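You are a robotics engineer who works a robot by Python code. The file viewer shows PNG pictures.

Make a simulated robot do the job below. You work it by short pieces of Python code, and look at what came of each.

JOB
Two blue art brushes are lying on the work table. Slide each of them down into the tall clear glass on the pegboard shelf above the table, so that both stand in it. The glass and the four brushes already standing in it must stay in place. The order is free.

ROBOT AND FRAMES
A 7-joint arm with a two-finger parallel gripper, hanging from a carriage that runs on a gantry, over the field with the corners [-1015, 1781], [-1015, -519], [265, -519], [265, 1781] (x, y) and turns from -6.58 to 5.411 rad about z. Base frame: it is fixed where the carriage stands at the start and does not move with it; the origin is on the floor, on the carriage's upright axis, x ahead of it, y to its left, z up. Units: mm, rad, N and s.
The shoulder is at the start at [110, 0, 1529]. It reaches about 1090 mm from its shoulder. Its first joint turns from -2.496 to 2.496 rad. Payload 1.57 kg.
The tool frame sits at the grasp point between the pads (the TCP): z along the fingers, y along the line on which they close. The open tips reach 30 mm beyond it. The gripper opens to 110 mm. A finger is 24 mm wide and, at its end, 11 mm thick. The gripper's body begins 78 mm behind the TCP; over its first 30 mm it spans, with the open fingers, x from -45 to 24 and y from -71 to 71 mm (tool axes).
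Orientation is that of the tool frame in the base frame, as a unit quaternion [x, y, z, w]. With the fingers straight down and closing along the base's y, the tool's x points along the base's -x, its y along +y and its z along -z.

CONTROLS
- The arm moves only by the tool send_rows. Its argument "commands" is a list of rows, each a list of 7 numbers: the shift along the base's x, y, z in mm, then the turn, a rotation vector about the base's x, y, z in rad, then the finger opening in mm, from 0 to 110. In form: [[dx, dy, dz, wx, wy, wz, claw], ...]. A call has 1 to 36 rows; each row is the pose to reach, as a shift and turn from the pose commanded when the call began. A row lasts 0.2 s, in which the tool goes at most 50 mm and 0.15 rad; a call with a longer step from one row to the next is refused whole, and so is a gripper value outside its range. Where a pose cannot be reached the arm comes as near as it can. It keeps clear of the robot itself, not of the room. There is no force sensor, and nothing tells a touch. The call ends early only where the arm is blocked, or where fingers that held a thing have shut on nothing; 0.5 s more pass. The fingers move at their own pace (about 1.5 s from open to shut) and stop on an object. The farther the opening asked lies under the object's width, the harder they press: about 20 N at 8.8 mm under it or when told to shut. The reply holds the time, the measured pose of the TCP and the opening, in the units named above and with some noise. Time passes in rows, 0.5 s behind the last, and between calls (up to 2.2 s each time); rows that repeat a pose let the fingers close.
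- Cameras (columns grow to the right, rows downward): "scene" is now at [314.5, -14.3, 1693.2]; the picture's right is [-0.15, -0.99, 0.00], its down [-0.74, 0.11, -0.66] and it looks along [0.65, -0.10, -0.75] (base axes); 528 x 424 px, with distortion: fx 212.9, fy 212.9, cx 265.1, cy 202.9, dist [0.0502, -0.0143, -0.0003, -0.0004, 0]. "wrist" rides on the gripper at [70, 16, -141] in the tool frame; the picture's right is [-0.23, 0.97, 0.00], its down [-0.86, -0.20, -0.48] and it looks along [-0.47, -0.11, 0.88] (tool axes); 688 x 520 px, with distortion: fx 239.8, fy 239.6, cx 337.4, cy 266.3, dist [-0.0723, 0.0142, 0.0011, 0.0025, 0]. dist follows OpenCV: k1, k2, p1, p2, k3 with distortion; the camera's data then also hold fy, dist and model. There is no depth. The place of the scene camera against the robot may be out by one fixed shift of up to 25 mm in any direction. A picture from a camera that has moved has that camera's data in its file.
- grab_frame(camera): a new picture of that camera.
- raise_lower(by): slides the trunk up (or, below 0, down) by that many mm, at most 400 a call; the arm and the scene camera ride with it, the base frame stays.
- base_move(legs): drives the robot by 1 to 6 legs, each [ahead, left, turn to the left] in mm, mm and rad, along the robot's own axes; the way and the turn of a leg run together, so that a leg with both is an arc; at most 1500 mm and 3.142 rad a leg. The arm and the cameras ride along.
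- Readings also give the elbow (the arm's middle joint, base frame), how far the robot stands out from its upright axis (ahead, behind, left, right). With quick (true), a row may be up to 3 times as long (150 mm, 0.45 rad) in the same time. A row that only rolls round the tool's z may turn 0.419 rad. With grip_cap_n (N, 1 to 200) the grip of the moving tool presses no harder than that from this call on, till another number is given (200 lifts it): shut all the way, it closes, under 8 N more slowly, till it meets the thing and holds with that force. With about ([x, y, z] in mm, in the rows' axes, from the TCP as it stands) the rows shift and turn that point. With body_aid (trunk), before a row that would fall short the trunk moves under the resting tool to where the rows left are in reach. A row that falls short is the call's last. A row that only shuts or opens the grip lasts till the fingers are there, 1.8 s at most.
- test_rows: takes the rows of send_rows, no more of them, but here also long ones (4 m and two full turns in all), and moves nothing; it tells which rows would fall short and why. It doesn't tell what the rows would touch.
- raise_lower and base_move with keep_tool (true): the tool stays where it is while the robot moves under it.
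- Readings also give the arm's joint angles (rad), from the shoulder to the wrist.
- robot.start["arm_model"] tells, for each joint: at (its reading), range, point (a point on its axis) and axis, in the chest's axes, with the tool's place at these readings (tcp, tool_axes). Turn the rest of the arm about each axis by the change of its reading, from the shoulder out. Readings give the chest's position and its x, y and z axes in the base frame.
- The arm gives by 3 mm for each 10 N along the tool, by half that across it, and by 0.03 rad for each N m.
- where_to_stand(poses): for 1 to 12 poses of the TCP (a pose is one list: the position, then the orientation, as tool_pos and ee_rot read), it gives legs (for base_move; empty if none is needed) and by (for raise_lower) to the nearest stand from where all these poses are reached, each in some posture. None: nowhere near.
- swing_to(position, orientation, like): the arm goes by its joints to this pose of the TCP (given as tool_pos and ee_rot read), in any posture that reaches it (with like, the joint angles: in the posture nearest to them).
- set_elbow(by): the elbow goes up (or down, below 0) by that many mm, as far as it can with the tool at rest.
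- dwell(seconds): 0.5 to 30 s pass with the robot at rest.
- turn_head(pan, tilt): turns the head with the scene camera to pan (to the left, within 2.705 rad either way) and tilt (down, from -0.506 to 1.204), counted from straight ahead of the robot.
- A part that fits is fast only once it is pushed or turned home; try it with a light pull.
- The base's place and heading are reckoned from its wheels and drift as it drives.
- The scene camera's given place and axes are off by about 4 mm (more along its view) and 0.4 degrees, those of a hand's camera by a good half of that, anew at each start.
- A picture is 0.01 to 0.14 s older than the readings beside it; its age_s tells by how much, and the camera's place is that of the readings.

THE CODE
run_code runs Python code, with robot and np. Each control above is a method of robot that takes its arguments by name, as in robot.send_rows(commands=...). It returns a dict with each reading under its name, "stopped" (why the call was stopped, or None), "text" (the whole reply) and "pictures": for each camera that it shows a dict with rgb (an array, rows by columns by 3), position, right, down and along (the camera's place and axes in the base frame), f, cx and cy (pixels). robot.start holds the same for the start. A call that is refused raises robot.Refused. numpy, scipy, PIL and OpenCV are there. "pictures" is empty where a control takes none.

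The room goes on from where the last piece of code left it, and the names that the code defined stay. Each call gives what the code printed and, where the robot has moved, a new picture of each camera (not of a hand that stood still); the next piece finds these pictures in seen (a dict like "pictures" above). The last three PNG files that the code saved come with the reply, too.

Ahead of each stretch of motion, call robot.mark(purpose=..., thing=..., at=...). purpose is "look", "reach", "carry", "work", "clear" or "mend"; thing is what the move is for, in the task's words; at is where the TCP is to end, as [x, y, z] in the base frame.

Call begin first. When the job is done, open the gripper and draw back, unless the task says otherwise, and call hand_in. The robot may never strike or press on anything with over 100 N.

Request:
begin()

```text
The code runs in /workdir/runs/start0.
clock: 0.0
tool_pos: [455.0, -530.5, 999.7]
ee_rot: [-0.001, 1.0, -0.001, 0.0]
gripper_width: 110.1
joint angles: [0.288, 0.515, 0.476, -0.021, 0.021, -0.49, -1.243]
elbow: [386.8, -332.8, 1340.1]
trunk travel left (down, up): [-462.0, 133.0]
robot x, y, heading: [2.9, 0.5, -0.004]
stands out: [513.0, 140.0, 100.0, 603.0]
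chest position: [0.1, -0.3, 1443.9]
chest axes: [[1.0, 0.0, 0.0], [0.0, 1.0, 0.0], [0.0, 0.0, 1.0]]
head pan, tilt: [-0.15, 0.85]
at 0 s; pictures: scene, wrist
```

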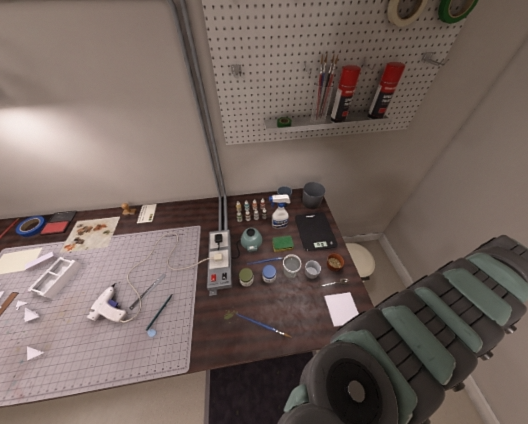

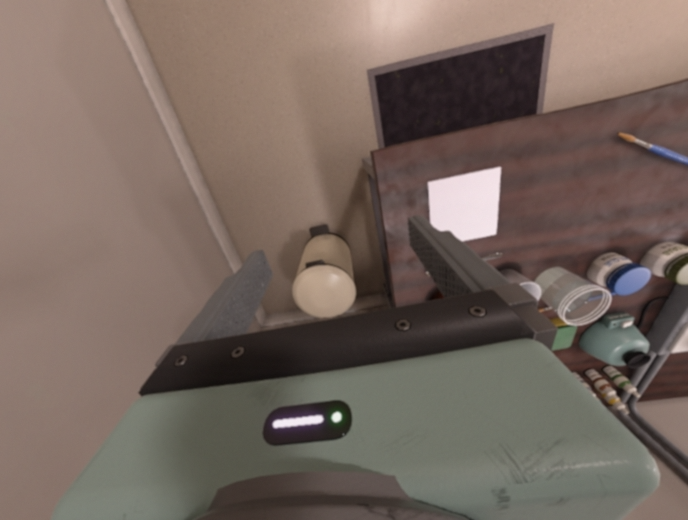

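```python
import cv2, json
from PIL import Image
S=robot.start
for k,v in S.items():
    if k not in('pictures','text'): print(k,v)
for c,p in S['pictures'].items():
    print(c,{k:v for k,v in p.items() if k!='rgb'})
def crop(p,x0,y0,x1,y1,s,name):
    im=p['rgb'] if isinstance(p,dict) else p
    c=cv2.resize(np.ascontiguousarray(im[y0:y1,x0:x1]),None,fx=s,fy=s,interpolation=cv2.INTER_CUBIC)
    Image.fromarray(c).save(name)
sc=S['pictures']['scene']
crop(sc,190,170,390,370,5,'a.png')
crop(sc,250,30,430,160,6,'b.png')
```

```text
stopped None
clock 0.0
tool_pos [455.0, -530.5, 999.7]
ee_rot [-0.001, 1.0, -0.001, 0.0]
gripper_width 110.1
joint angles [0.288, 0.515, 0.476, -0.021, 0.021, -0.49, -1.243]
elbow [386.8, -332.8, 1340.1]
trunk travel left (down, up) [-462.0, 133.0]
robot x, y, heading [2.9, 0.5, -0.004]
stands out [513.0, 140.0, 100.0, 603.0]
chest position [0.1, -0.3, 1443.9]
chest axes [[1.0, 0.0, 0.0], [0.0, 1.0, 0.0], [0.0, 0.0, 1.0]]
head pan, tilt [-0.15, 0.85]
arm_model {'at': [0.28815, 0.51487, 0.47578, -0.02059, 0.02129, -0.49114, -1.2418], 'range': [[-2.46091, 2.46091], [-0.41888, 0.64577], [-0.62832, 0.62832], [-0.29671, 0.64577], [-2.86234, 2.86234], [-0.68068, 0.68068], [-3.00197, 3.00197]], 'point': [[110.0, 0.0, 85.0], [194.3, -25.0, -90.2], [303.8, -88.6, -93.4], [388.1, -334.8, -105.4], [409.1, -396.1, -111.8], [455.5, -532.1, -211.1], [455.5, -532.1, -271.1]], 'axis': [[0.0, 0.0, -1.0], [-0.8527, -2.8763, 0.0], [-0.0499, 0.0148, -1.9993], [-3.7819, -1.3, 0.0848], [0.3216, -0.9419, -0.0974], [-2.8391, -0.9693, 0.0002], [-0.0001, 0.0, -1.0]], 'slides': [False, False, False, False, False, False, False], 'tcp': [455.5, -532.1, -444.1], 'tool_axes': [[-1.0, -0.0001, 0.0001], [-0.0001, 1.0, 0.0], [-0.0001, 0.0, -1.0]]}
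scene {'position': array([ 314.5,  -14.3, 1693.2]), 'right': array([-0.1494, -0.9888,  0.    ]), 'down': array([-0.7427,  0.1122, -0.6602]), 'along': array([ 0.6528, -0.0986, -0.7511]), 'f': 212.9, 'cx': 265.1, 'cy': 202.9, 'fy': 212.9, 'dist': array([ 0.0502, -0.0143, -0.0003, -0.0004,  0.    ]), 'model': 'radial', 'age_s': 0.023}
wrist {'position': array([ 384.9, -516.7, 1139.6]), 'right': array([2.277e-01, 9.738e-01, 9.000e-04]), 'down': array([ 0.8547, -0.2004,  0.4789]), 'along': array([ 0.4665, -0.1082, -0.8778]), 'f': 239.8, 'cx': 337.4, 'cy': 266.3, 'fy': 239.6, 'dist': array([-0.0723,  0.0142,  0.0011,  0.0025,  0.    ]), 'model': 'radial', 'age_s': 0.024}
at 0 s; pictures: a.png, b.png
```

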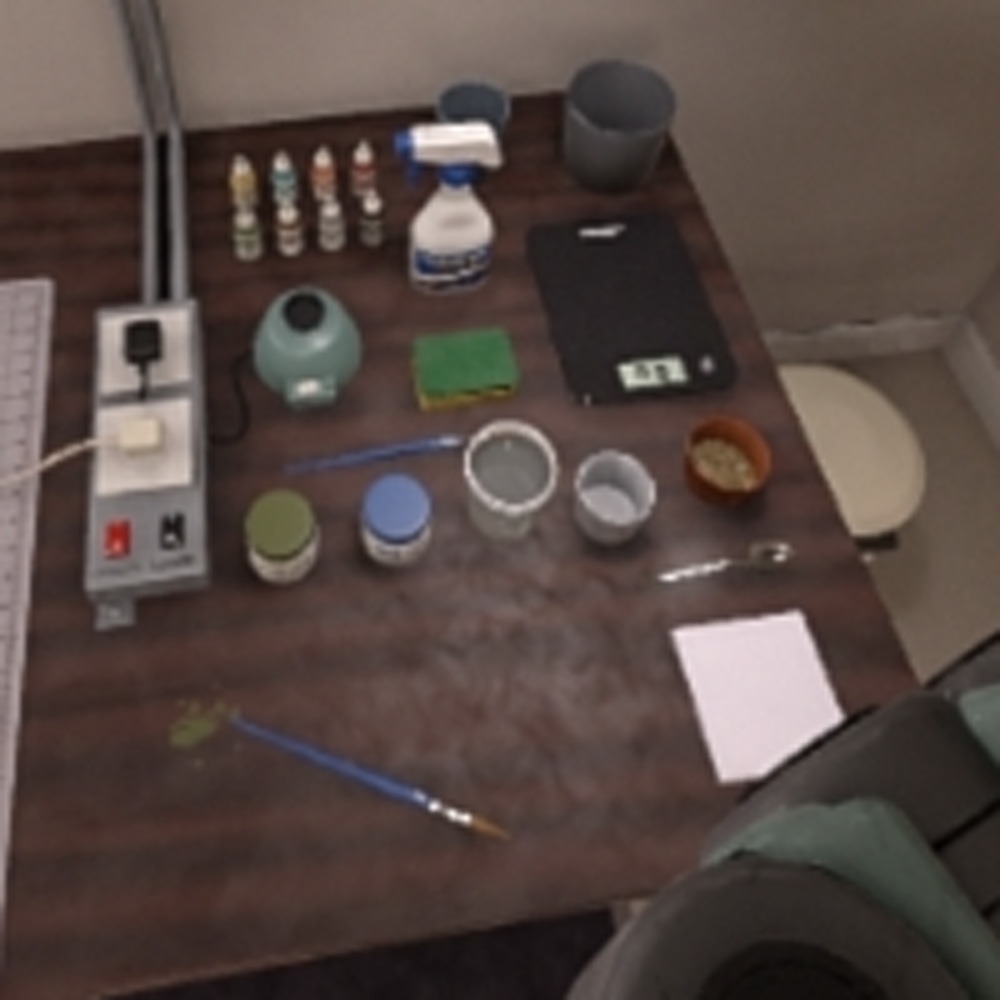

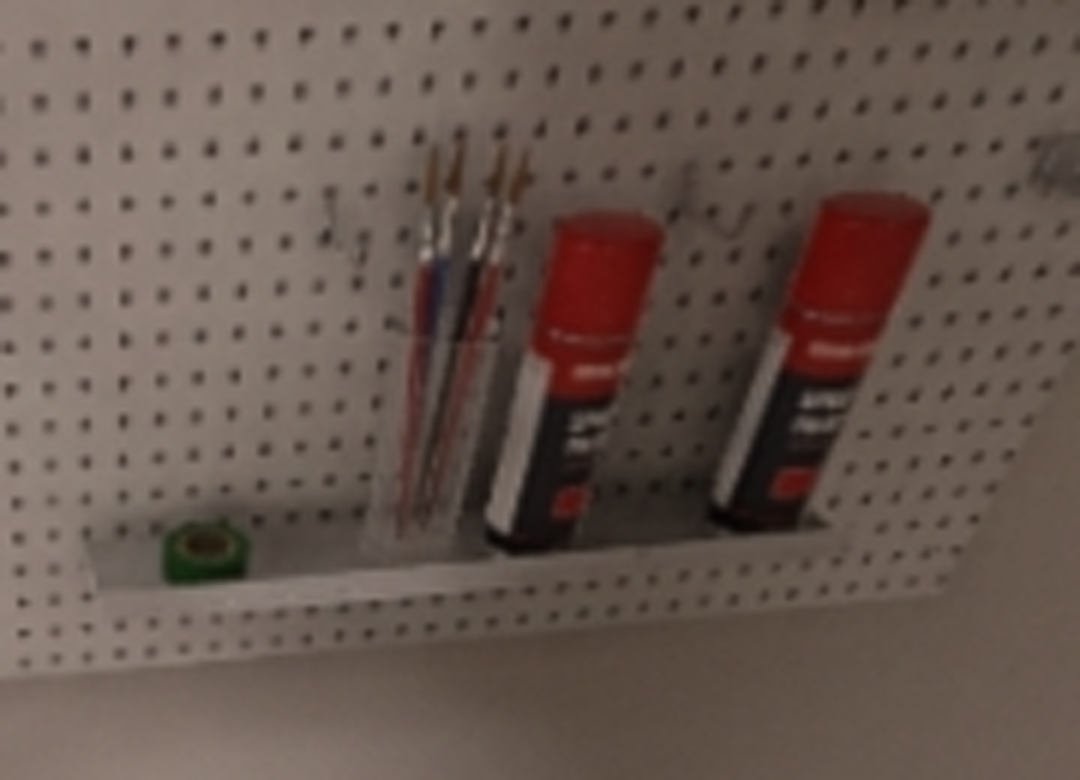

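```python
from scipy.spatial.transform import Rotation as Rot
def K(p): return np.array([[p['f'],0,p['cx']],[0,p.get('fy',p['f']),p['cy']],[0,0,1.]])
def Rm(p):
    M=np.array([p['right'],p['down'],p['along']]).T
    u,s,vt=np.linalg.svd(M); return u@vt
def ray(p,uv):
    n=cv2.undistortPointsIter(np.array([[uv]],float),K(p),np.array(p['dist'],float),None,None,(3,100,1e-9))[0,0]
    d=Rm(p)@np.array([n[0],n[1],1.]); return np.array(p['position'],float),d/np.linalg.norm(d)
def proj(p,X):
    X=np.atleast_2d(np.array(X,float)); c=(X-p['position'])@Rm(p)
    return cv2.projectPoints(c,np.zeros(3),np.zeros(3),K(p),np.array(p['dist'],float))[0][:,0]
def onz(p,uv,z):
    o,d=ray(p,uv); return o+d*(z-o[2])/d[2]
def onx(p,uv,x):
    o,d=ray(p,uv); return o+d*(x-o[0])/d[0]
def tri(*obs):
    A=np.zeros((3,3));b=np.zeros(3);rs=[ray(p,uv) for p,uv in obs]
    for o,d in rs:
        M=np.eye(3)-np.outer(d,d);A+=M;b+=M@o
    X=np.linalg.solve(A,b)
    return X,[round(float(np.linalg.norm(np.cross(X-o,d))),1) for o,d in rs]
def avg(cam,n=6):
    ps=[robot.grab_frame(camera=cam)['pictures'][cam] for i in range(n)]
    p=dict(ps[0]); p['rgb']=np.mean([q['rgb'].astype(float) for q in ps],0).round().astype(np.uint8)
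    for k in('position','right','down','along'): p[k]=np.mean([q[k] for q in ps],0)
    return p
def crop(p,x0,y0,x1,y1,s,name,gain=1,pts=None,step=10):
    im=p['rgb'] if isinstance(p,dict) else p
    c=cv2.resize(np.ascontiguousarray(im[y0:y1,x0:x1]),None,fx=s,fy=s,interpolation=cv2.INTER_CUBIC)
    c=np.clip(c.astype(float)*gain,0,255).astype(np.uint8)
    for x in range(-(-x0//step)*step,x1,step):
        X=int((x-x0+.5)*s); cv2.line(c,(X,0),(X,8),(255,255,0),1); cv2.putText(c,str(x),(X-12,20),0,.38,(255,255,0),1)
    for y in range(-(-y0//step)*step,y1,step):
        Y=int((y-y0+.5)*s); cv2.line(c,(0,Y),(8,Y),(255,255,0),1); cv2.putText(c,str(y),(10,Y+4),0,.38,(255,255,0),1)
    if pts is not None:
        for u,v in pts: cv2.circle(c,(int((u-x0+.5)*s),int((v-y0+.5)*s)),2,(0,255,0),-1)
    Image.fromarray(c).save(name)
np.set_printoptions(precision=3,suppress=True,linewidth=150)
s0=avg('scene',8); w0=avg('wrist',6)
crop(s0,215,245,365,350,7,'a.png',1.3)
crop(w0,400,100,688,340,4,'b.png',step=20)
crop(s0,295,40,375,135,11,'c.png',1.6)
print(s0['position'],w0['position'])
```

```text
[ 314.5  -14.3 1693.2] [ 384.9 -516.7 1139.6]
at 0 s; pictures: a.png, b.png, c.png
```

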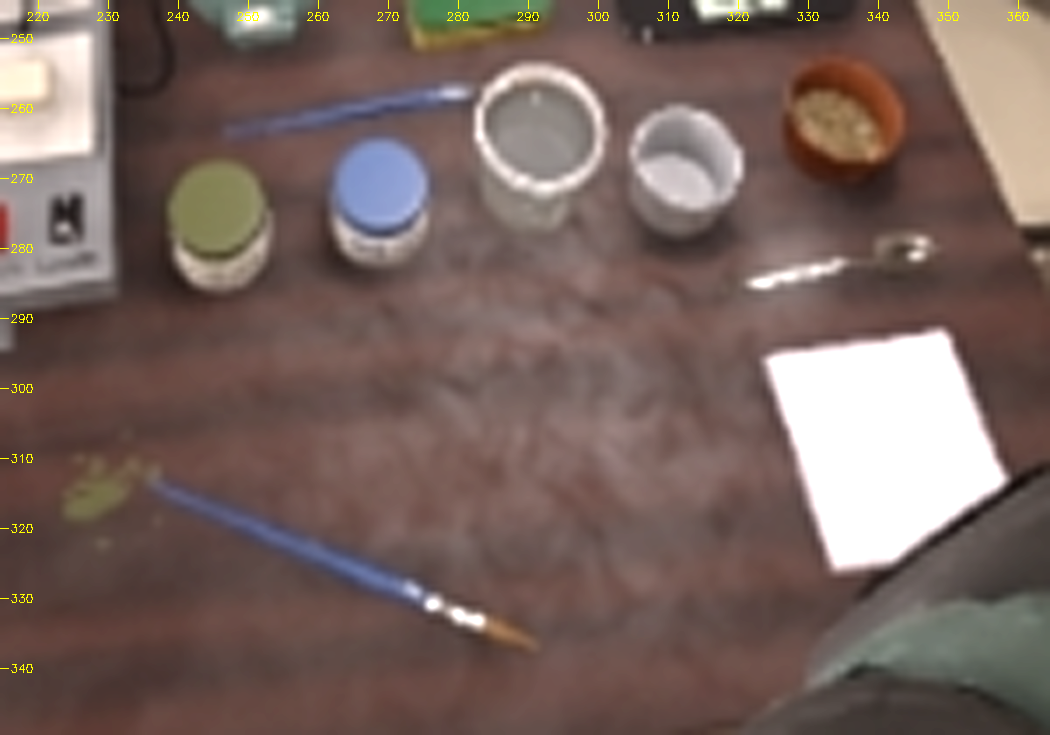

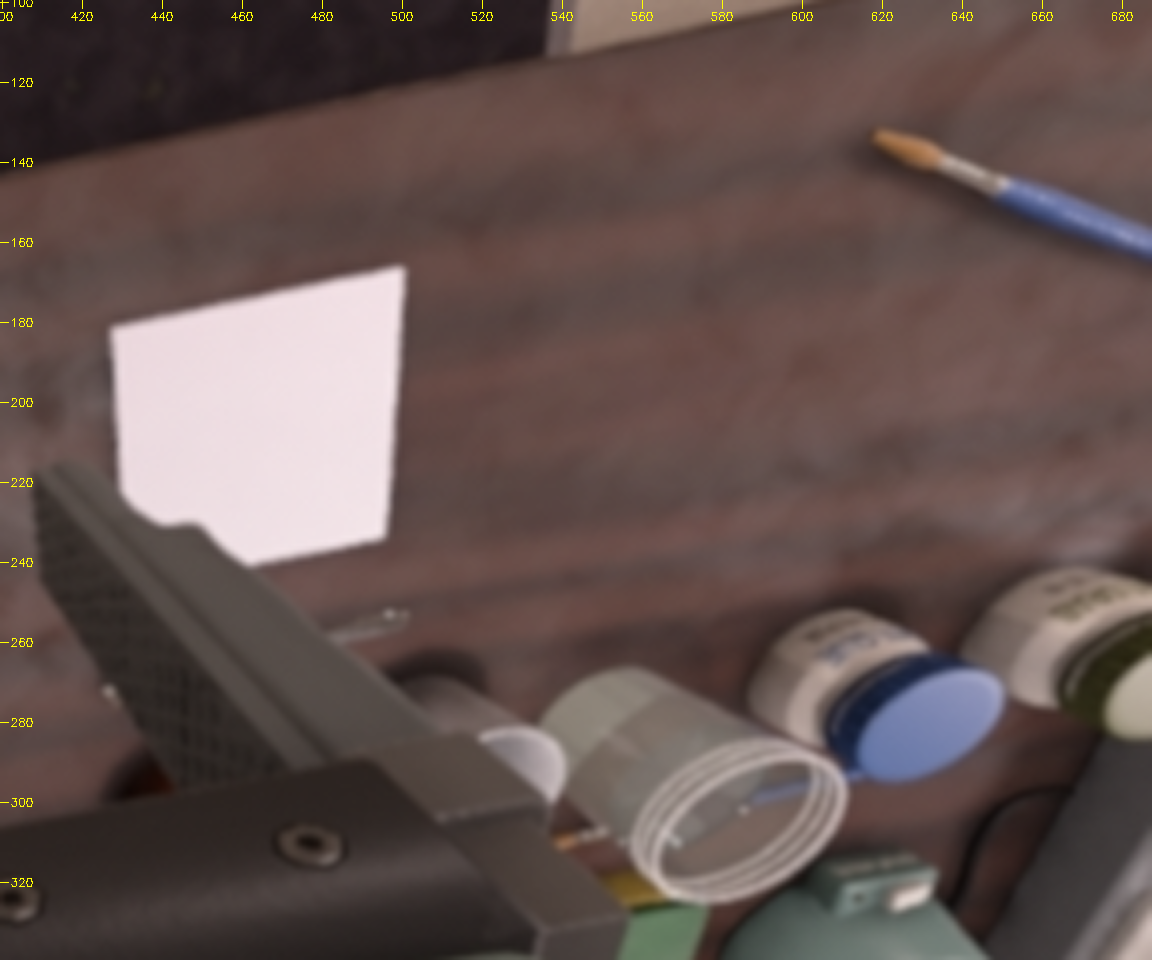

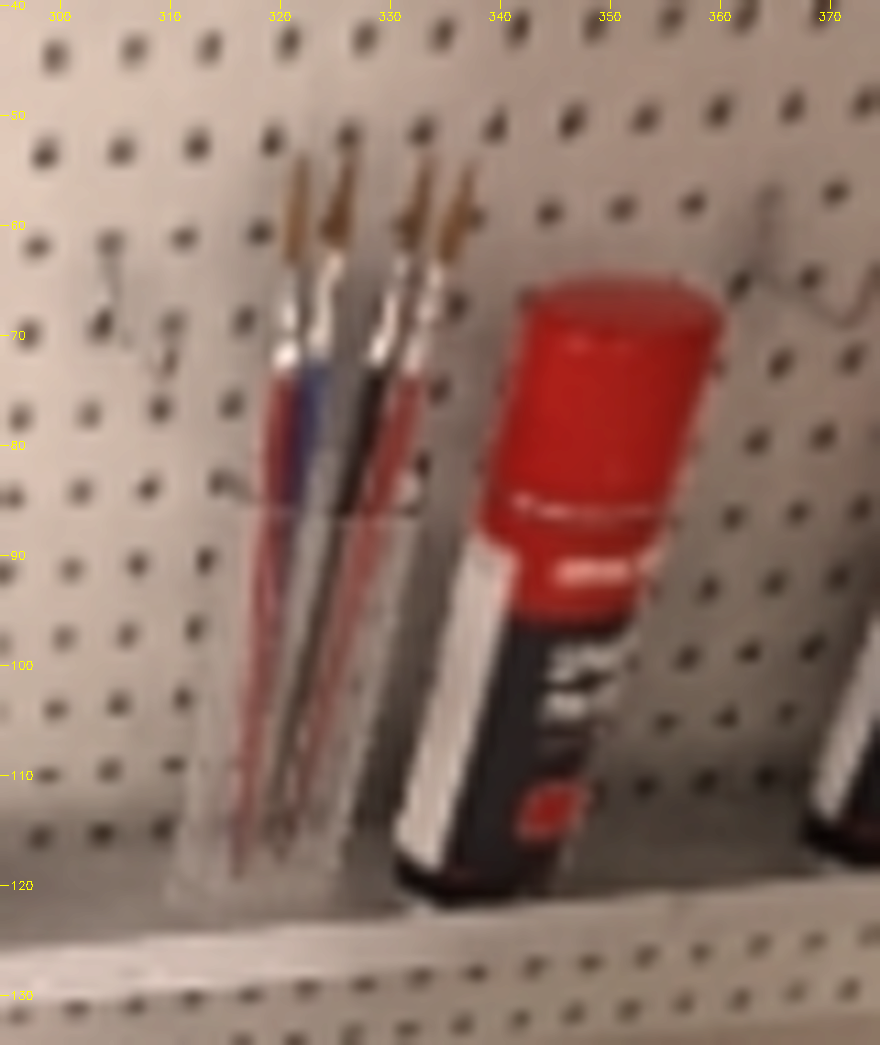

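```python
pairs={'paperFL':((323.8,295.4),(496,233.8)),'paperNL':((333.6,326.2),(500.8,166)),'tip':((291.5,337),(617.5,133)),'ferrule':((274.8,329.7),(650.5,147)),'bluelid':((268.8,270.8),(632,280.5)),'jar':((291.7,262.8),(584.5,304.5)),'spoon':((321.2,285.4),(502,253.5))}
for k,(a,b) in pairs.items(): print(k,*tri((s0,a),(w0,b)))
```

```text
paperFL [ 573.604 -296.483  782.032] [1.1, 1.1]
paperNL [ 465.697 -295.958  781.034] [3.0, 3.0]
tip [ 454.644 -132.448  779.638] [2.6, 2.6]
ferrule [485.503 -76.616 777.67 ] [1.8, 1.8]
bluelid [687.349 -86.352 828.169] [0.3, 0.3]
jar [ 695.55  -184.391  853.401] [1.2, 1.2]
spoon [ 606.065 -293.373  797.488] [1.5, 1.5]
at 0 s; pictures: none, as the robot has not moved
```

```python
zt=780
for k,uv in {'b1 end':(236,313.3),'b1 tip':(291.5,337),'b2 end':(246.5,263.5),'b2 ferr':(277.5,258),'back R':(321,188),'back L':(192,199.5),'back LL':(50,213),'front':(212,369),'front2':(310,350),'right edge':(360,276),'sponge FL':(274,251.5),'sponge FR':(293,248),'green dev front':(252,251.5),'strip':(231,286),'strip2':(229,232)}.items(): print(k,onz(s0,uv,zt))
print('b2 tip',onz(w0,(537,310.5),zt), onz(w0,(612,293.5),zt))
print('green lid',onz(s0,(245.6,273.8),828))
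crop(s0,190,0,490,160,4,'a.png',1.4,step=20)
Image.fromarray(cv2.resize(s0['rgb'],None,fx=2.2,fy=2.2,interpolation=cv2.INTER_CUBIC)).save('b.png')
```

```text
b1 end [559.824  62.99  780.   ]
b1 tip [ 451.967 -132.242  780.   ]
b2 end [757.592   4.37  780.   ]
b2 ferr [ 762.965 -140.263  780.   ]
back R [1176.415 -487.298  780.   ]
back L [1196.738  277.989  780.   ]
back LL [1207.507 1003.273  780.   ]
front [404.964 151.009 780.   ]
front2 [ 405.364 -187.419  780.   ]
right edge [ 628.717 -478.544  780.   ]
sponge FL [ 798.151 -130.107  780.   ]
sponge FR [ 802.964 -223.635  780.   ]
green dev front [813.793 -26.871 780.   ]
strip [667.324  78.078 780.   ]
strip2 [940.689  76.821 780.   ]
b2 tip [ 764.272 -196.695  780.   ] [757.683 -49.725 780.   ]
green lid [689.581  11.183 828.   ]
at 0 s; pictures: a.png, b.png
```

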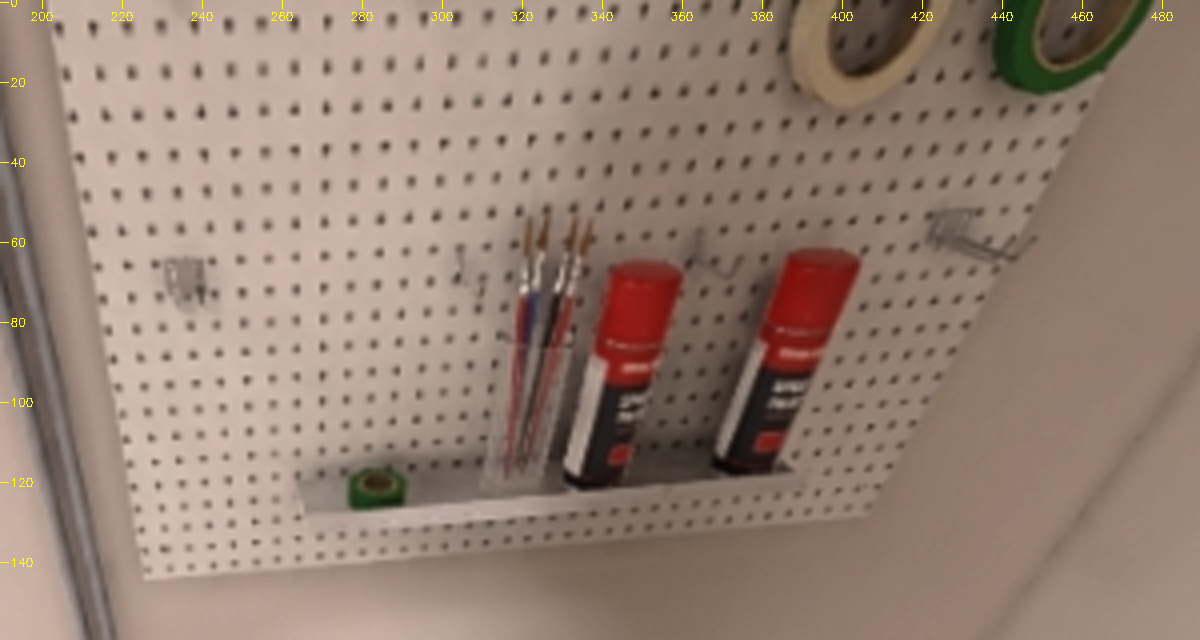

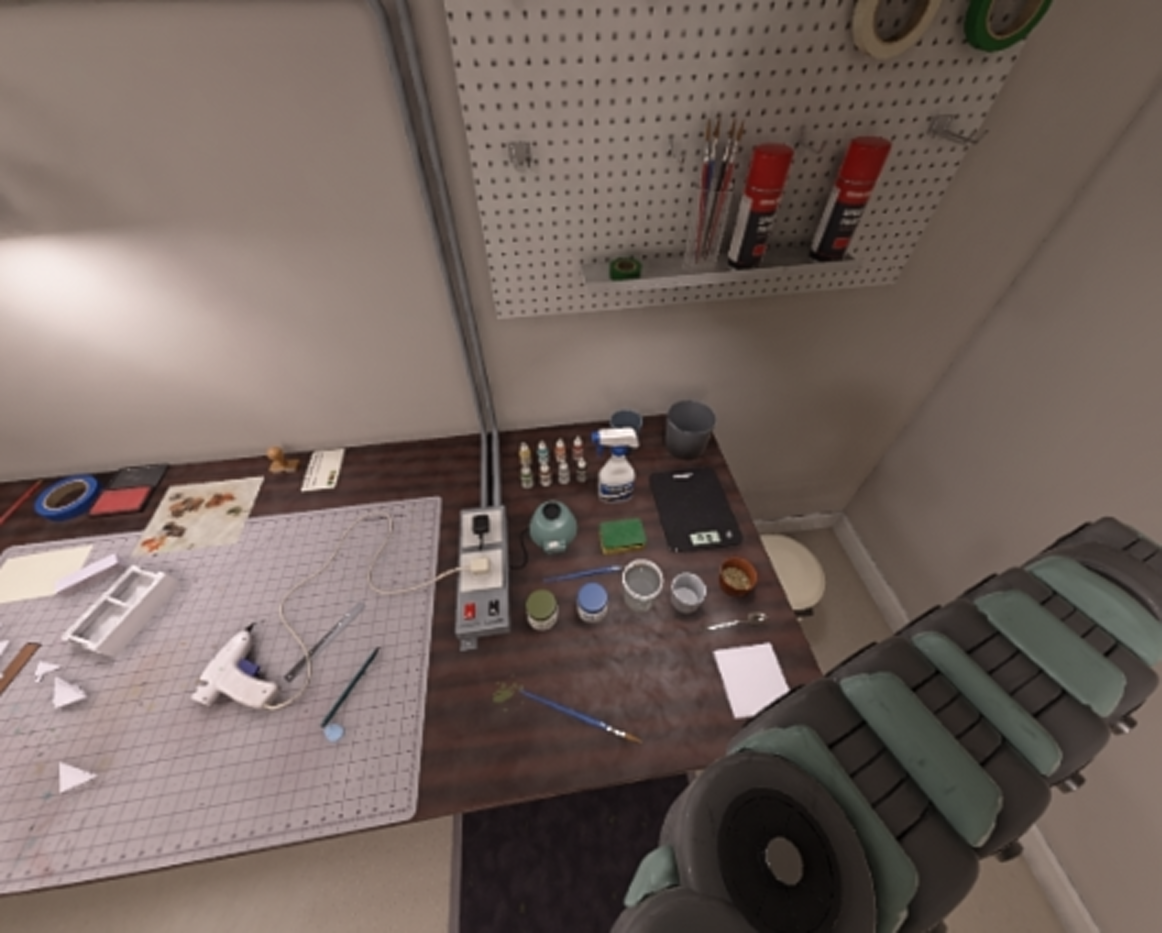

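```python
for k,uv in {'hole a':(298.6,53.6),'hole b':(359.9,49.6),'hook':(304.6,61.7),'shelf back L':(264,119.5),'board BL':(225,144),'board BR':(407,128.5)}.items(): print(k,onx(s0,uv,1180))
for k,uv in {'rimL':(315,83.5),'rimR':(333,84),'botL':(309.7,121),'botR':(325.5,120),'tip1':(322,54),'tip4':(337.5,54.5),'can top':(351,67),'canL':(342,68),'canR':(360,68)}.items(): print(k,onx(s0,uv,1135))
AM=S['arm_model']; q0=np.array(AM['at']); AX=np.array(AM['axis']); PT=np.array(AM['point']); RG=np.array(AM['range'])
def fk(q,full=False):
    R=np.eye(3);t=np.zeros(3);pts=[]
    for i in range(7):
        pts.append(R@PT[i]+t)
        Ri=Rot.from_rotvec(AX[i]*(q[i]-q0[i])).as_matrix()
        t=R@(PT[i]-Ri@PT[i])+t; R=R@Ri
    P=R@np.array(AM['tcp'])+t; Rt=R@np.array(AM['tool_axes']).T
    return (P,Rt,np.array(pts)) if full else (P,Rt)
print(np.linalg.norm(np.diff(PT,axis=0),axis=1))
print([m for m in dir(robot) if not m.startswith('_')])
```

```text
hole a [1180.    -263.523 1466.822]
hole b [1180.    -487.511 1467.815]
hook [1180.    -288.83  1441.758]
shelf back L [1180.    -140.344 1239.048]
board BL [1180.      40.135 1136.257]
board BR [1180.    -850.389 1130.915]
rimL [1135.    -324.522 1384.459]
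rimR [1135.    -394.967 1378.283]
botL [1135.    -328.719 1240.323]
botR [1135.    -398.04  1238.734]
tip1 [1135.    -331.742 1473.799]
tip4 [1135.    -386.982 1469.716]
can top [1135.    -447.988 1429.81 ]
canL [1135.    -415.02  1428.654]
canR [1135.    -483.372 1424.647]
[196.027 126.671 260.509  65.113 174.67   60.   ]
['Refused', 'start']
at 0 s; pictures: none, as the robot has not moved
```

```python
from scipy.optimize import least_squares
Z=np.array([0,0,1.])
def unit(v): v=np.array(v,float); return v/np.linalg.norm(v)
def Rpick(hdir,al):   # hdir: horizontal dir from bristles to handle end
    h=unit([hdir[0],hdir[1],0]); z=-Z*np.cos(al)+h*np.sin(al); x=h*np.cos(al)+Z*np.sin(al)
    return np.array([x,np.cross(z,x),z]).T
def Rins(yaw,al):
    h=np.array([np.cos(yaw),np.sin(yaw),0]); z=h*np.cos(al)-Z*np.sin(al); x=-Z*np.cos(al)-h*np.sin(al)
    return np.array([x,np.cross(z,x),z]).T
G=np.linalg.norm(AX,axis=1); MID=RG.mean(1); HALF=(RG[:,1]-RG[:,0])/2
def ik(P,R,chest,qs,wc=0.3,wn=0.5):
    def f(q):
        p,r=fk(q); return np.r_[p+chest-P,300*Rot.from_matrix(r@R.T).as_rotvec(),wc*((q-MID)/HALF)**3,wn*(q-qs)*G]
    s=least_squares(f,np.clip(qs,RG[:,0]+1e-4,RG[:,1]-1e-4),bounds=(RG[:,0],RG[:,1]))
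    return s.x,np.linalg.norm(s.fun[:6])
def pose(P,R): return list(map(float,P))+list(map(float,Rot.from_matrix(R).as_quat()))
al=np.radians(20)
poses=[([485,-75,810],Rpick([108,195],al)),([762,-130,810],Rpick([-6,200],np.radians(12))),([1100,-360,1570],Rins(0,al)),([1100,-360,1410],Rins(0,al))]
print(robot.where_to_stand(poses=[pose(*p) for p in poses])['text'])
for ch in ([250,0,1444],[250,0,1540],[250,-100,1500],[250,-150,1540],[250,-200,1444],[200,-200,1540]):
    print(ch); q=q0
    for P,R in poses:
        q,e=ik(np.array(P),R,np.array(ch),q,wc=1,wn=.2); print('  ',round(e,1),(q-MID)/HALF,fk(q,True)[2][3]+ch)
```

```text
legs: [[225.0, 0.0, 0.0]]
by: 0.0
[250, 0, 1444]
   119.5 [-0.138  0.087  0.946 -1.     0.479 -0.705 -0.068] [ 622.12  -195.436 1154.803]
   0.0 [-0.086  0.595  0.766 -0.916  0.231 -0.315  0.068] [ 750.293 -165.59  1270.952]
   12.6 [ 0.195  1.     0.156 -0.006  0.203 -0.738 -0.121] [ 716.928 -276.356 1481.964]
   0.0 [ 0.325  0.762 -0.209  0.184  0.176 -0.711 -0.09 ] [ 709.436 -305.074 1340.74 ]
[250, 0, 1540]
   75.4 [-0.201 -0.074  0.621 -1.     0.707 -0.741 -0.075] [ 591.477 -117.081 1147.491]
   0.0 [-0.095  0.382  0.627 -0.719  0.32  -0.394  0.099] [ 733.398 -131.713 1264.987]
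   0.0 [ 0.228  0.843  0.083  0.152  0.215 -0.758 -0.097] [ 725.877 -297.871 1486.237]
   0.0 [ 0.365  0.636 -0.349  0.208  0.145 -0.657 -0.121] [ 695.106 -291.664 1365.563]
[250, -100, 1500]
   142.1 [-0.285 -0.053  0.568 -1.     0.709 -0.762 -0.013] [ 612.376 -149.397 1098.322]
   0.0 [-0.234  0.43   0.812 -0.902  0.394 -0.358  0.037] [ 753.517 -144.497 1268.987]
   0.0 [ 0.055  0.855  0.415  0.287  0.208 -0.874 -0.062] [ 768.979 -317.074 1449.055]
   0.0 [ 0.05   0.594  0.544  0.427  0.279 -0.78  -0.028] [ 730.807 -341.816 1311.498]
[250, -150, 1540]
   126.5 [-0.66  -0.182  0.288 -1.     1.    -0.796  0.216] [ 476.774  -45.247 1083.306]
   0.0 [-0.647 -0.297  0.828 -0.627  0.747 -0.639  0.302] [ 613.399  -98.428 1198.296]
   138.6 [-0.752 -1.     1.    -1.     1.    -0.589 -0.078] [ 656.605 -177.001 1394.568]
   88.0 [-0.73  -0.981  1.    -0.839  1.    -0.515 -0.072] [ 654.229 -191.87  1388.628]
[250, -200, 1444]
   191.8 [-0.787  0.063  0.999 -1.     0.557 -0.637  0.428] [ 558.978   55.96  1166.132]
   0.0 [-0.797 -0.305  0.939 -0.924  0.747 -0.807  0.282] [ 592.082  -52.775 1135.285]
   188.0 [-0.779 -1.     1.    -1.     1.    -0.516 -0.068] [ 657.744 -207.222 1298.568]
   92.4 [-0.77  -1.     1.    -0.983  1.    -0.617 -0.074] [ 657.513 -213.775 1298.568]
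[200, -200, 1540]
   105.6 [-0.969 -0.245  0.399 -1.     1.    -0.71   0.478] [ 371.388  -44.733 1099.228]
   0.0 [-0.307  0.349  0.67  -0.672  0.362 -0.41   0.243] [ 692.719 -147.537 1258.571]
   0.0 [-0.062  0.803  0.525  0.297  0.162 -0.83  -0.053] [ 750.632 -324.167 1459.   ]
   0.0 [-0.034  0.541  0.536  0.428  0.208 -0.735 -0.002] [ 714.847 -358.666 1325.284]
at 0 s; pictures: scene, wrist
```

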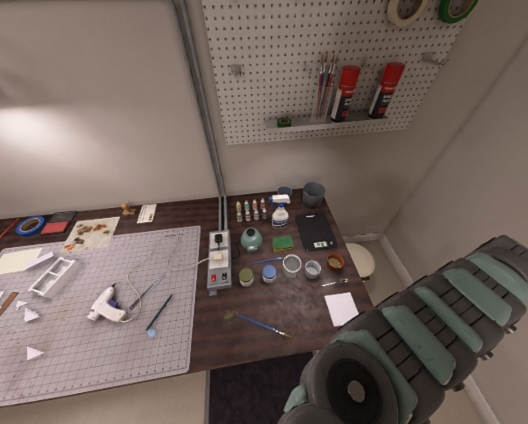

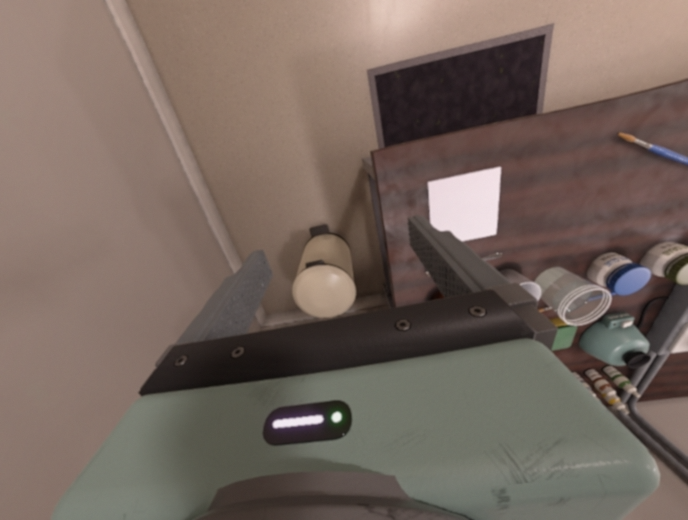

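```python
from scipy.spatial.transform import Slerp
def sim(path,chest,q,n=8,pr=True):
    P0,R0=fk(q);P0=P0+chest
    for P,R in path:
        sl=Slerp([0,1],Rot.from_matrix([R0,R])); em=0
        for t in np.linspace(0,1,n+1)[1:]:
            q,e=ik(P0+(np.array(P)-P0)*t,sl(t).as_matrix(),chest,q,wc=1,wn=1); em=max(em,e)
        P0,R0=np.array(P,float),R
        if pr: print('  ',round(em,1),(q-MID)/HALF,fk(q,True)[2][3]+chest)
    return q
ch0=np.array([0,0,1444.])
q=sim([([470,-110,920],poses[0][1]),poses[0],([520,-110,1000],poses[0][1])],ch0,q0)
for ch in([225,0,1444],[225,0,1540],[200,-50,1540],[240,50,1540]):
    print(ch);ch=np.array(ch,float)
    sim([([1000,-360,1540],poses[2][1]),poses[2],poses[3],([950,-360,1400],poses[2][1]),([762,-150,950],poses[1][1]),poses[1]],ch,q)
```

```text
49.6 [-0.077  0.803  1.    -1.     0.097 -0.344  0.252] [ 448.492 -217.833 1356.313]
   46.7 [-0.195  0.463  1.    -1.     0.42  -0.425  0.063] [ 471.814 -124.923 1250.816]
   39.7 [-0.086  1.     1.    -1.    -0.036 -0.365  0.388] [ 443.027 -212.02  1419.221]
[225, 0, 1444]
   182.1 [ 0.414  0.944 -0.326  0.142  0.217 -0.77  -0.039] [ 627.619 -334.541 1445.128]
   25.4 [ 0.184  1.     0.156 -0.035  0.195 -0.699 -0.127] [ 699.332 -266.518 1481.953]
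   15.5 [ 0.218  0.773  0.089  0.147  0.213 -0.704 -0.115] [ 708.881 -290.552 1347.601]
   0.0 [ 0.311  0.639  0.048  0.544  0.284 -0.917 -0.011] [ 635.94  -352.046 1266.27 ]
   20.0 [-0.027  0.084  0.907  0.509  0.495 -1.     0.602] [ 538.845 -253.574 1143.9  ]
   0.0 [-0.07  -0.03   0.722  0.37   0.38  -0.856  0.537] [ 534.911 -203.723 1080.061]
[225, 0, 1540]
   143.6 [ 0.567  0.715 -1.    -0.184  1.     0.285 -1.   ] [ 600.061 -247.574 1423.689]
   108.8 [ 0.437  1.    -0.682 -0.615  1.    -0.031 -0.885] [ 655.043 -242.022 1547.511]
   102.8 [ 0.358  0.691 -0.337  0.087  0.156 -0.583 -0.132] [ 677.11  -294.131 1396.299]
   0.0 [ 0.481  0.463 -0.66   0.482  0.085 -0.852 -0.149] [ 616.376 -260.928 1301.685]
   0.0 [ 0.394  0.026 -0.791  0.358 -0.274 -0.975  0.265] [ 591.786  -41.43  1200.8  ]
   0.0 [ 0.393  0.08  -0.569  0.026 -0.158 -0.726  0.353] [ 578.52  -105.236 1160.729]
[200, -50, 1540]
   143.6 [ 0.529  0.714 -0.978 -0.166  1.     0.306 -1.   ] [ 596.657 -278.647 1422.877]
   94.7 [ 0.394  1.    -0.644 -0.606  1.     0.001 -0.886] [ 651.852 -268.551 1550.815]
   88.7 [ 0.352  0.703 -0.43   0.063  0.111 -0.552 -0.103] [ 668.884 -311.097 1404.573]
   0.0 [ 0.429  0.445 -0.681  0.533  0.038 -0.867 -0.144] [ 621.858 -263.253 1297.023]
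   0.0 [ 0.347  0.036 -0.783  0.347 -0.261 -0.966  0.31 ] [ 571.834  -66.405 1200.113]
   0.0 [ 0.336  0.103 -0.548  0.007 -0.141 -0.709  0.398] [ 570.645 -133.301 1162.128]
[240, 50, 1540]
   140.2 [ 0.596  0.721 -1.    -0.217  1.     0.246 -1.   ] [ 596.846 -216.006 1425.667]
   123.1 [ 0.452  1.    -0.658 -0.646  1.    -0.069 -0.892] [ 658.846 -210.622 1549.616]
   0.0 [ 0.308  0.693 -0.082  0.083  0.225 -0.609 -0.17 ] [ 686.185 -272.837 1394.384]
   0.0 [ 0.494  0.504 -0.524  0.427  0.155 -0.826 -0.144] [ 605.362 -265.151 1306.892]
   0.0 [ 0.441  0.048 -0.782  0.326 -0.267 -0.977  0.242] [ 603.31   -29.843 1201.907]
   0.0 [ 0.432  0.111 -0.555 -0.011 -0.15  -0.721  0.329] [ 586.841  -93.429 1165.292]
at 0 s; pictures: none, as the robot has not moved
```

```python
rng=np.random.default_rng(0)
def best(P,R,ch,n=14):
    out=[]
    for i in range(n):
        q,e=ik(np.array(P,float),R,np.array(ch,float),MID+HALF*rng.uniform(-.8,.8,7),wc=2,wn=0.001)
        if e<1: out.append((np.abs((q-MID)/HALF).max(),q))
    out.sort(key=lambda a:a[0]); res=[]
    for m,q in out:
        if all(np.abs((q-r)/HALF).max()>.3 for r in res): res.append(q)
    return res
for ch in ([0,0,1444],[0,0,1540],[225,0,1444],[225,0,1540]):
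    print(ch)
    for i,(P,R) in enumerate([([470,-110,920],poses[0][1])]+poses):
        if ch[0]==0 and i>2: continue
        for q in best(P,R,ch)[:3]: print('  ',i,(q-MID)/HALF,fk(q,True)[2][3]+ch)
def rowto(P,R,g,P0,R0): return list(map(float,np.r_[np.array(P)-P0,Rot.from_matrix(R@R0.T).as_rotvec(),g]))
Pc=np.array([455.5,-532.1,999.8]);Rc=np.array(AM['tool_axes']).T
print(robot.test_rows(commands=[rowto([470,-110,920],poses[0][1],40,Pc,Rc),rowto(*poses[0],40,Pc,Rc)])['text'])
```

```text
[0, 0, 1444]
   0 [-0.078 -0.254  0.683  0.499 -0.707  0.644 -0.286] [ 213.078 -211.197 1061.736]
   0 [ 0.459 -0.233 -0.809  0.332  0.847  0.762 -0.669] [ 313.779   17.246 1094.096]
   0 [ 0.069 -0.031  0.806  0.735  0.509 -0.892  0.833] [ 220.531 -273.498 1101.717]
   1 [-0.23  -0.398  0.637  0.292 -0.668  0.407 -0.318] [ 219.444 -187.313 1064.918]
   1 [-0.715 -0.364  0.568 -0.741 -0.147  0.624 -0.662] [ 306.071   41.518 1045.085]
   1 [ 0.64  -0.446 -0.777  0.021  0.732  0.484 -0.659] [ 295.816   16.62  1105.999]
[0, 0, 1540]
   0 [ 0.612 -0.381 -0.779  0.086  0.779  0.548 -0.683] [ 296.408    3.253 1193.174]
   0 [ 0.022 -0.151  0.703  0.598  0.418 -0.789  0.755] [ 205.897 -236.775 1162.204]
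   0 [ 0.863 -0.11  -0.777 -0.767  0.566  0.402 -0.35 ] [ 203.073 -203.091 1183.14 ]
   1 [-0.389 -0.446  0.539  0.054 -0.51   0.258 -0.434] [ 246.01  -142.464 1149.208]
   1 [ 0.685 -0.1   -0.595 -0.566  0.675  0.272 -0.41 ] [ 240.511 -152.552 1139.348]
   1 [-0.059 -0.176  0.546  0.374  0.347 -0.649  0.688] [ 236.097 -178.434 1125.304]
[225, 0, 1444]
   0 [ 0.084 -0.591  0.626  0.734 -0.77   0.566 -0.334] [ 200.339 -190.896 1105.743]
   0 [ 0.634 -0.465 -0.673  0.666  0.857  0.869 -0.969] [ 499.586   37.233 1084.808]
   1 [-0.092 -0.657  0.378  0.519 -0.816  0.361 -0.341] [ 223.309 -178.621 1089.747]
   1 [ 0.157 -0.447  0.674  0.843  0.37  -0.73   0.739] [ 224.996 -198.156 1081.613]
   1 [ 0.597 -0.49  -0.866  0.789 -0.319 -0.887  0.023] [ 532.356   43.995 1136.809]
   2 [-0.233 -0.191  0.683  0.04  -0.667  0.56  -0.591] [ 533.72  -141.836 1060.389]
   2 [ 0.388  0.576 -0.648 -0.715 -0.01  -0.365  0.467] [ 680.565 -212.183 1253.843]
   2 [-0.575 -0.564  0.722 -0.213 -0.289  0.456 -0.667] [ 556.459 -105.308 1118.197]
   4 [ 0.253  0.78  -0.02   0.132  0.198 -0.689 -0.111] [ 703.932 -294.401 1351.907]
   4 [ 0.043  0.823  0.394 -0.27  -0.835  0.42   0.773] [ 755.941 -199.05  1375.367]
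[225, 0, 1540]
   0 [-0.014 -0.648  0.455  0.535 -0.781  0.402 -0.394] [ 203.876 -175.523 1192.164]
   0 [ 0.235 -0.398  0.746  0.838  0.42  -0.76   0.691] [ 203.559 -200.559 1186.932]
   0 [ 0.666 -0.486 -0.502  0.474  0.929  0.721 -0.918] [ 462.428   51.653 1150.968]
   1 [ 0.082 -0.474  0.489  0.617  0.311 -0.612  0.654] [ 244.962 -165.25  1145.784]
   1 [-0.252 -0.658  0.238  0.304 -0.738  0.169 -0.385] [ 266.052 -180.266 1173.265]
   1 [-0.512 -0.775  0.504  0.258  0.725 -0.078  0.615] [ 456.122 -224.955 1248.267]
   2 [ 0.339  0.39  -0.448 -0.518 -0.054 -0.414  0.434] [ 661.143 -197.298 1247.233]
   2 [-0.051  0.412  0.513 -0.667  0.265 -0.393  0.159] [ 717.623 -139.29  1263.774]
   2 [-0.099 -0.01   0.604  0.13   0.323 -0.721  0.446] [ 560.101 -159.603 1151.676]
   3 [ 0.208  0.888  0.11   0.033  0.209 -0.696 -0.127] [ 707.25  -284.312 1512.827]
   3 [ 0.118  0.903  0.186 -0.315 -0.872  0.413  0.811] [ 747.504 -217.656 1521.099]
   4 [ 0.144  0.638  0.337  0.198  0.269 -0.665 -0.139] [ 698.811 -280.827 1366.5  ]
   4 [ 0.327  0.67  -0.25   0.14   0.164 -0.616 -0.129] [ 684.884 -291.554 1382.508]
   4 [-0.014  0.717  0.543 -0.275 -0.756  0.383  0.712] [ 752.568 -179.973 1414.163]
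would fall short: row 1 (row 1: joint 3, 6 at its end (1 is at the shoulder); short by 298.0 mm and 1.449 rad; another posture of the arm reaches the last pose; with body_aid the robot looks for a place from which the rows are in reach)
at 0 s; pictures: scene, wrist
```

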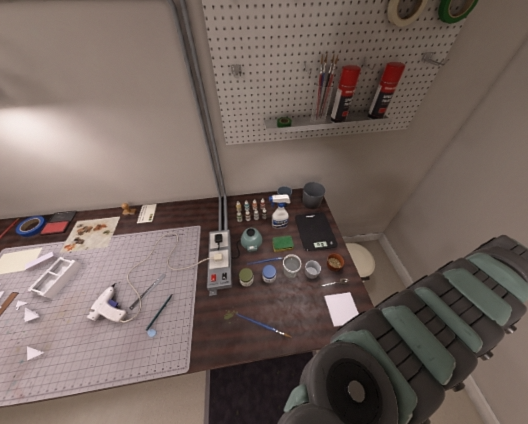

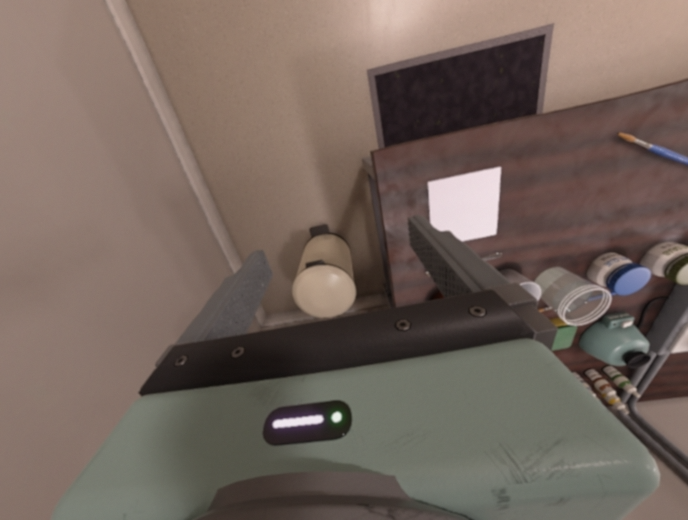

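```python
seeds=[[0.235,-0.398,0.746,0.838,0.42,-0.76,0.691],[0.082,-0.474,0.489,0.617,0.311,-0.612,0.654],[-0.099,-0.01,0.604,0.4,0.323,-0.721,0.446],[-0.099,-0.01,0.604,0.13,0.323,-0.721,0.446],[0.208,0.888,0.11,0.033,0.209,-0.696,-0.127],[0.144,0.638,0.337,0.198,0.269,-0.665,-0.139],[0.144,0.638,0.337,0.198,0.269,-0.665,-0.139]]
al=np.radians(15)
ps=[([480,-95,900],Rpick([108,195],al)),([485,-75,810],Rpick([108,195],al)),([762,-150,930],poses[1][1]),poses[1],([1095,-360,1570],Rins(0,al)),([1095,-360,1410],Rins(0,al)),([1000,-360,1540],Rins(0,al))]
for ch in ([225,0,1540],[225,0,1570],[200,0,1570],[170,0,1570],[225,80,1570],[250,80,1570],[250,150,1570],[225,-80,1570]):
    r=[]
    for (P,R),sd in zip(ps,seeds):
        q,e=ik(np.array(P,float),R,np.array(ch,float),MID+HALF*np.array(sd),wc=2,wn=.05); n=np.abs((q-MID)/HALF)
        r.append('%.2f(j%d)%s'%(n.max(),n.argmax()+1,'' if e<1 else ' X'))
    print(ch,r)
```

```text
[225, 0, 1540] ['0.85(j4)', '0.69(j7)', '0.89(j6)', '0.72(j6)', '0.83(j2)', '0.63(j6)', '0.81(j6)']
[225, 0, 1570] ['0.78(j4)', '0.65(j7)', '0.85(j6)', '0.66(j6)', '0.78(j2)', '0.60(j6)', '0.79(j6)']
[200, 0, 1570] ['0.77(j4)', '0.67(j7)', '0.85(j6)', '0.48(j4)', '0.82(j2)', '0.61(j2)', '0.77(j6)']
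[170, 0, 1570] ['0.76(j7)', '0.68(j7)', '0.84(j6)', '0.53(j6)', '0.93(j2) X', '0.68(j2)', '0.74(j6)']
[225, 80, 1570] ['0.73(j6)', '0.60(j6)', '0.86(j6)', '0.48(j6)', '0.93(j2) X', '0.69(j2)', '0.74(j2)']
[250, 80, 1570] ['0.73(j6)', '0.60(j6)', '0.86(j6)', '0.51(j4)', '0.85(j2)', '0.63(j2)', '0.77(j6)']
[250, 150, 1570] ['0.77(j6)', '0.64(j6)', '0.86(j6)', '0.61(j6)', '0.93(j2) X', '0.77(j2) X', '0.77(j2)']
[225, -80, 1570] ['0.85(j4)', '0.70(j6)', '0.83(j6)', '0.66(j6)', '0.76(j2)', '0.64(j6)', '0.83(j6)']
at 0 s; pictures: none, as the robot has not moved
```

```python
def show(r):
    global last; last=r
    print({k:r[k] for k in ('stopped','tool_pos','ee_rot','gripper_width','chest position','robot x, y, heading','elbow') if k in r}); print('qn',(np.array(r['joint angles'])-MID)/HALF)
robot.mark(purpose='reach',thing='near blue art brush',at=[695,-480,1115])
show(robot.raise_lower(by=115))
s1=avg('scene',8); w1=avg('wrist',4)
show(robot.base_move(legs=[[240,50,0]]))
s2=avg('scene',10); w2=avg('wrist',4)
print(s1['position'],s2['position'],s2['along'])
u,v=proj(s2,[1135,-360,1370])[0].astype(int)
crop(s2,u-50,v-55,u+50,v+45,10,'a.png',1.6)
```

```text
{'stopped': None, 'tool_pos': [456.8, -532.2, 1114.8], 'ee_rot': [-0.001, 1.0, -0.001, 0.0], 'gripper_width': 110.1, 'chest position': [0.6, 0.1, 1559.8], 'robot x, y, heading': [2.9, 0.5, -0.004], 'elbow': [388.7, -336.5, 1455.3]}
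qn [ 0.118  0.751  0.756 -0.411  0.008 -0.723 -0.413]
{'stopped': None, 'tool_pos': [696.5, -484.0, 1114.4], 'ee_rot': [0.002, 1.0, 0.0, -0.001], 'gripper_width': 110.1, 'chest position': [242.7, 49.5, 1557.8], 'robot x, y, heading': [242.0, 52.7, -0.001], 'elbow': [627.4, -285.8, 1452.2]}
qn [ 0.117  0.751  0.756 -0.411  0.008 -0.723 -0.413]
[ 314.5  -14.3 1808. ] [ 557.3   34.2 1808. ] [ 0.652 -0.101 -0.751]
at 4 s; pictures: scene, wrist, a.png
```

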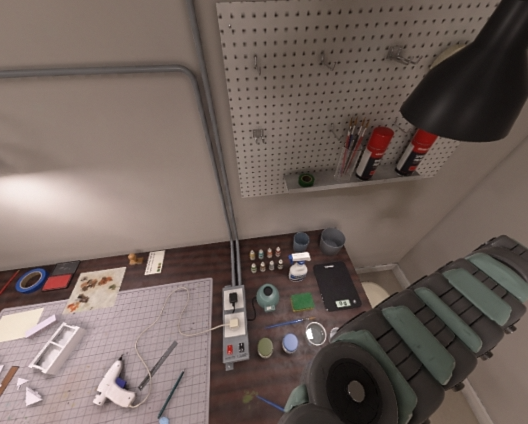

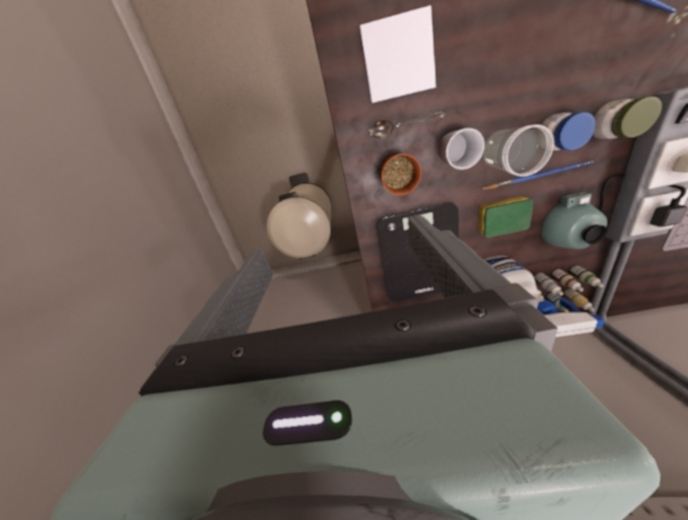

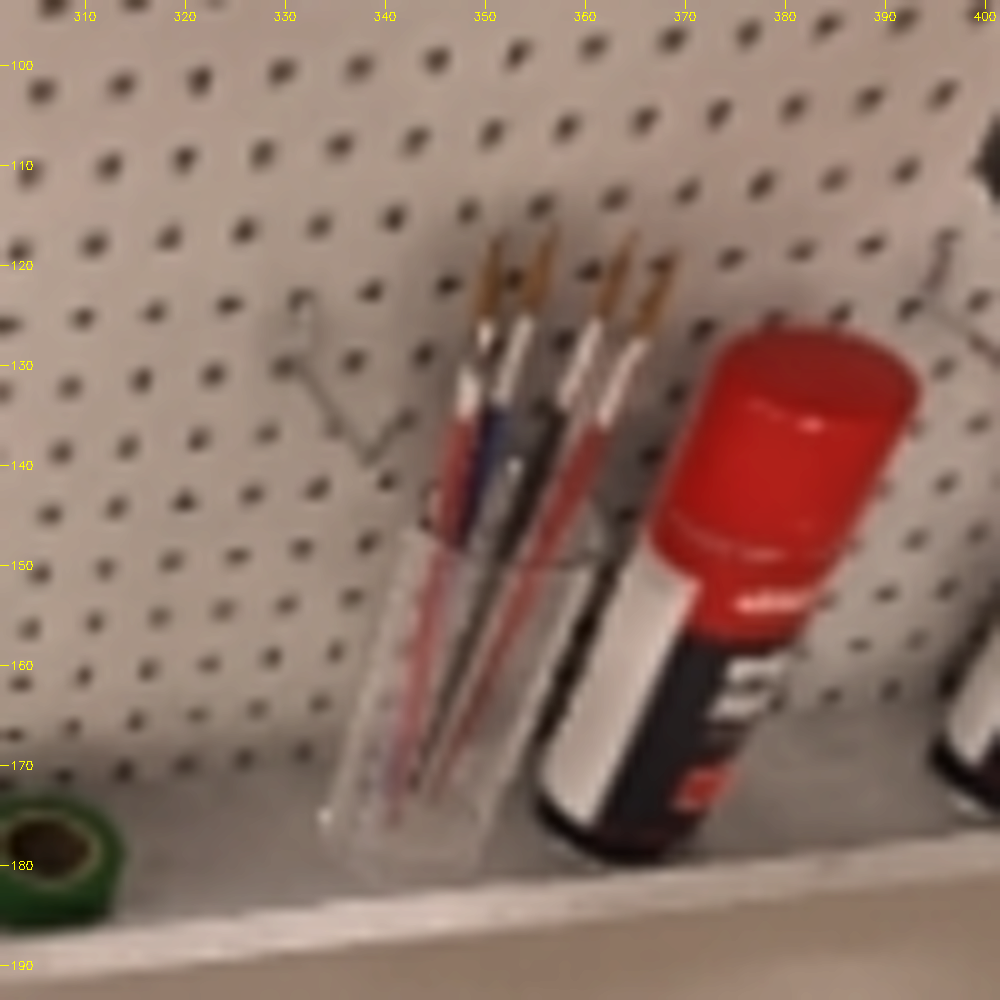

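```python
crop(s1,264,0,528,200,4,'a.png',1.5,step=20)
crop(s2,364,0,528,170,6,'b.png',1.8,step=20)
crop(w2,420,80,688,270,4,'c.png',1.1,step=20)
for k,(a,b) in {'hook':((304.6,61.7),(331.6,123.3)),'f1':((320.5,73.3),(348,135.5)),'f2':((323.4,72.3),(351.5,133.7)),'f3':((328.8,72.7),(357.6,134.3)),'f4':((332,73.3),(361.6,136)),'can':((351.3,67),(383,130.7)),'t1':((322,54),(351.5,117)),'t4':((337.5,54.5),(369.3,119)),'hooktip':((309,74),(338.5,139.7))}.items(): print(k,*tri((s0,a),(s2,b)))
```

```text
hook [1206.849 -297.101 1433.807] [0.3, 0.3]
f1 [1172.48  -352.187 1403.185] [1.5, 1.5]
f2 [1179.124 -366.331 1404.129] [0.6, 0.6]
f3 [1171.803 -384.964 1404.119] [0.4, 0.4]
f4 [1154.97  -390.529 1407.09 ] [0.4, 0.4]
can [1145.638 -454.008 1425.775] [0.9, 0.9]
t1 [1191.524 -353.428 1458.557] [0.2, 0.2]
t4 [1162.348 -399.299 1462.189] [0.1, 0.1]
hooktip [1127.89  -294.3   1419.469] [0.5, 0.5]
at 4 s; pictures: a.png, b.png, c.png
```

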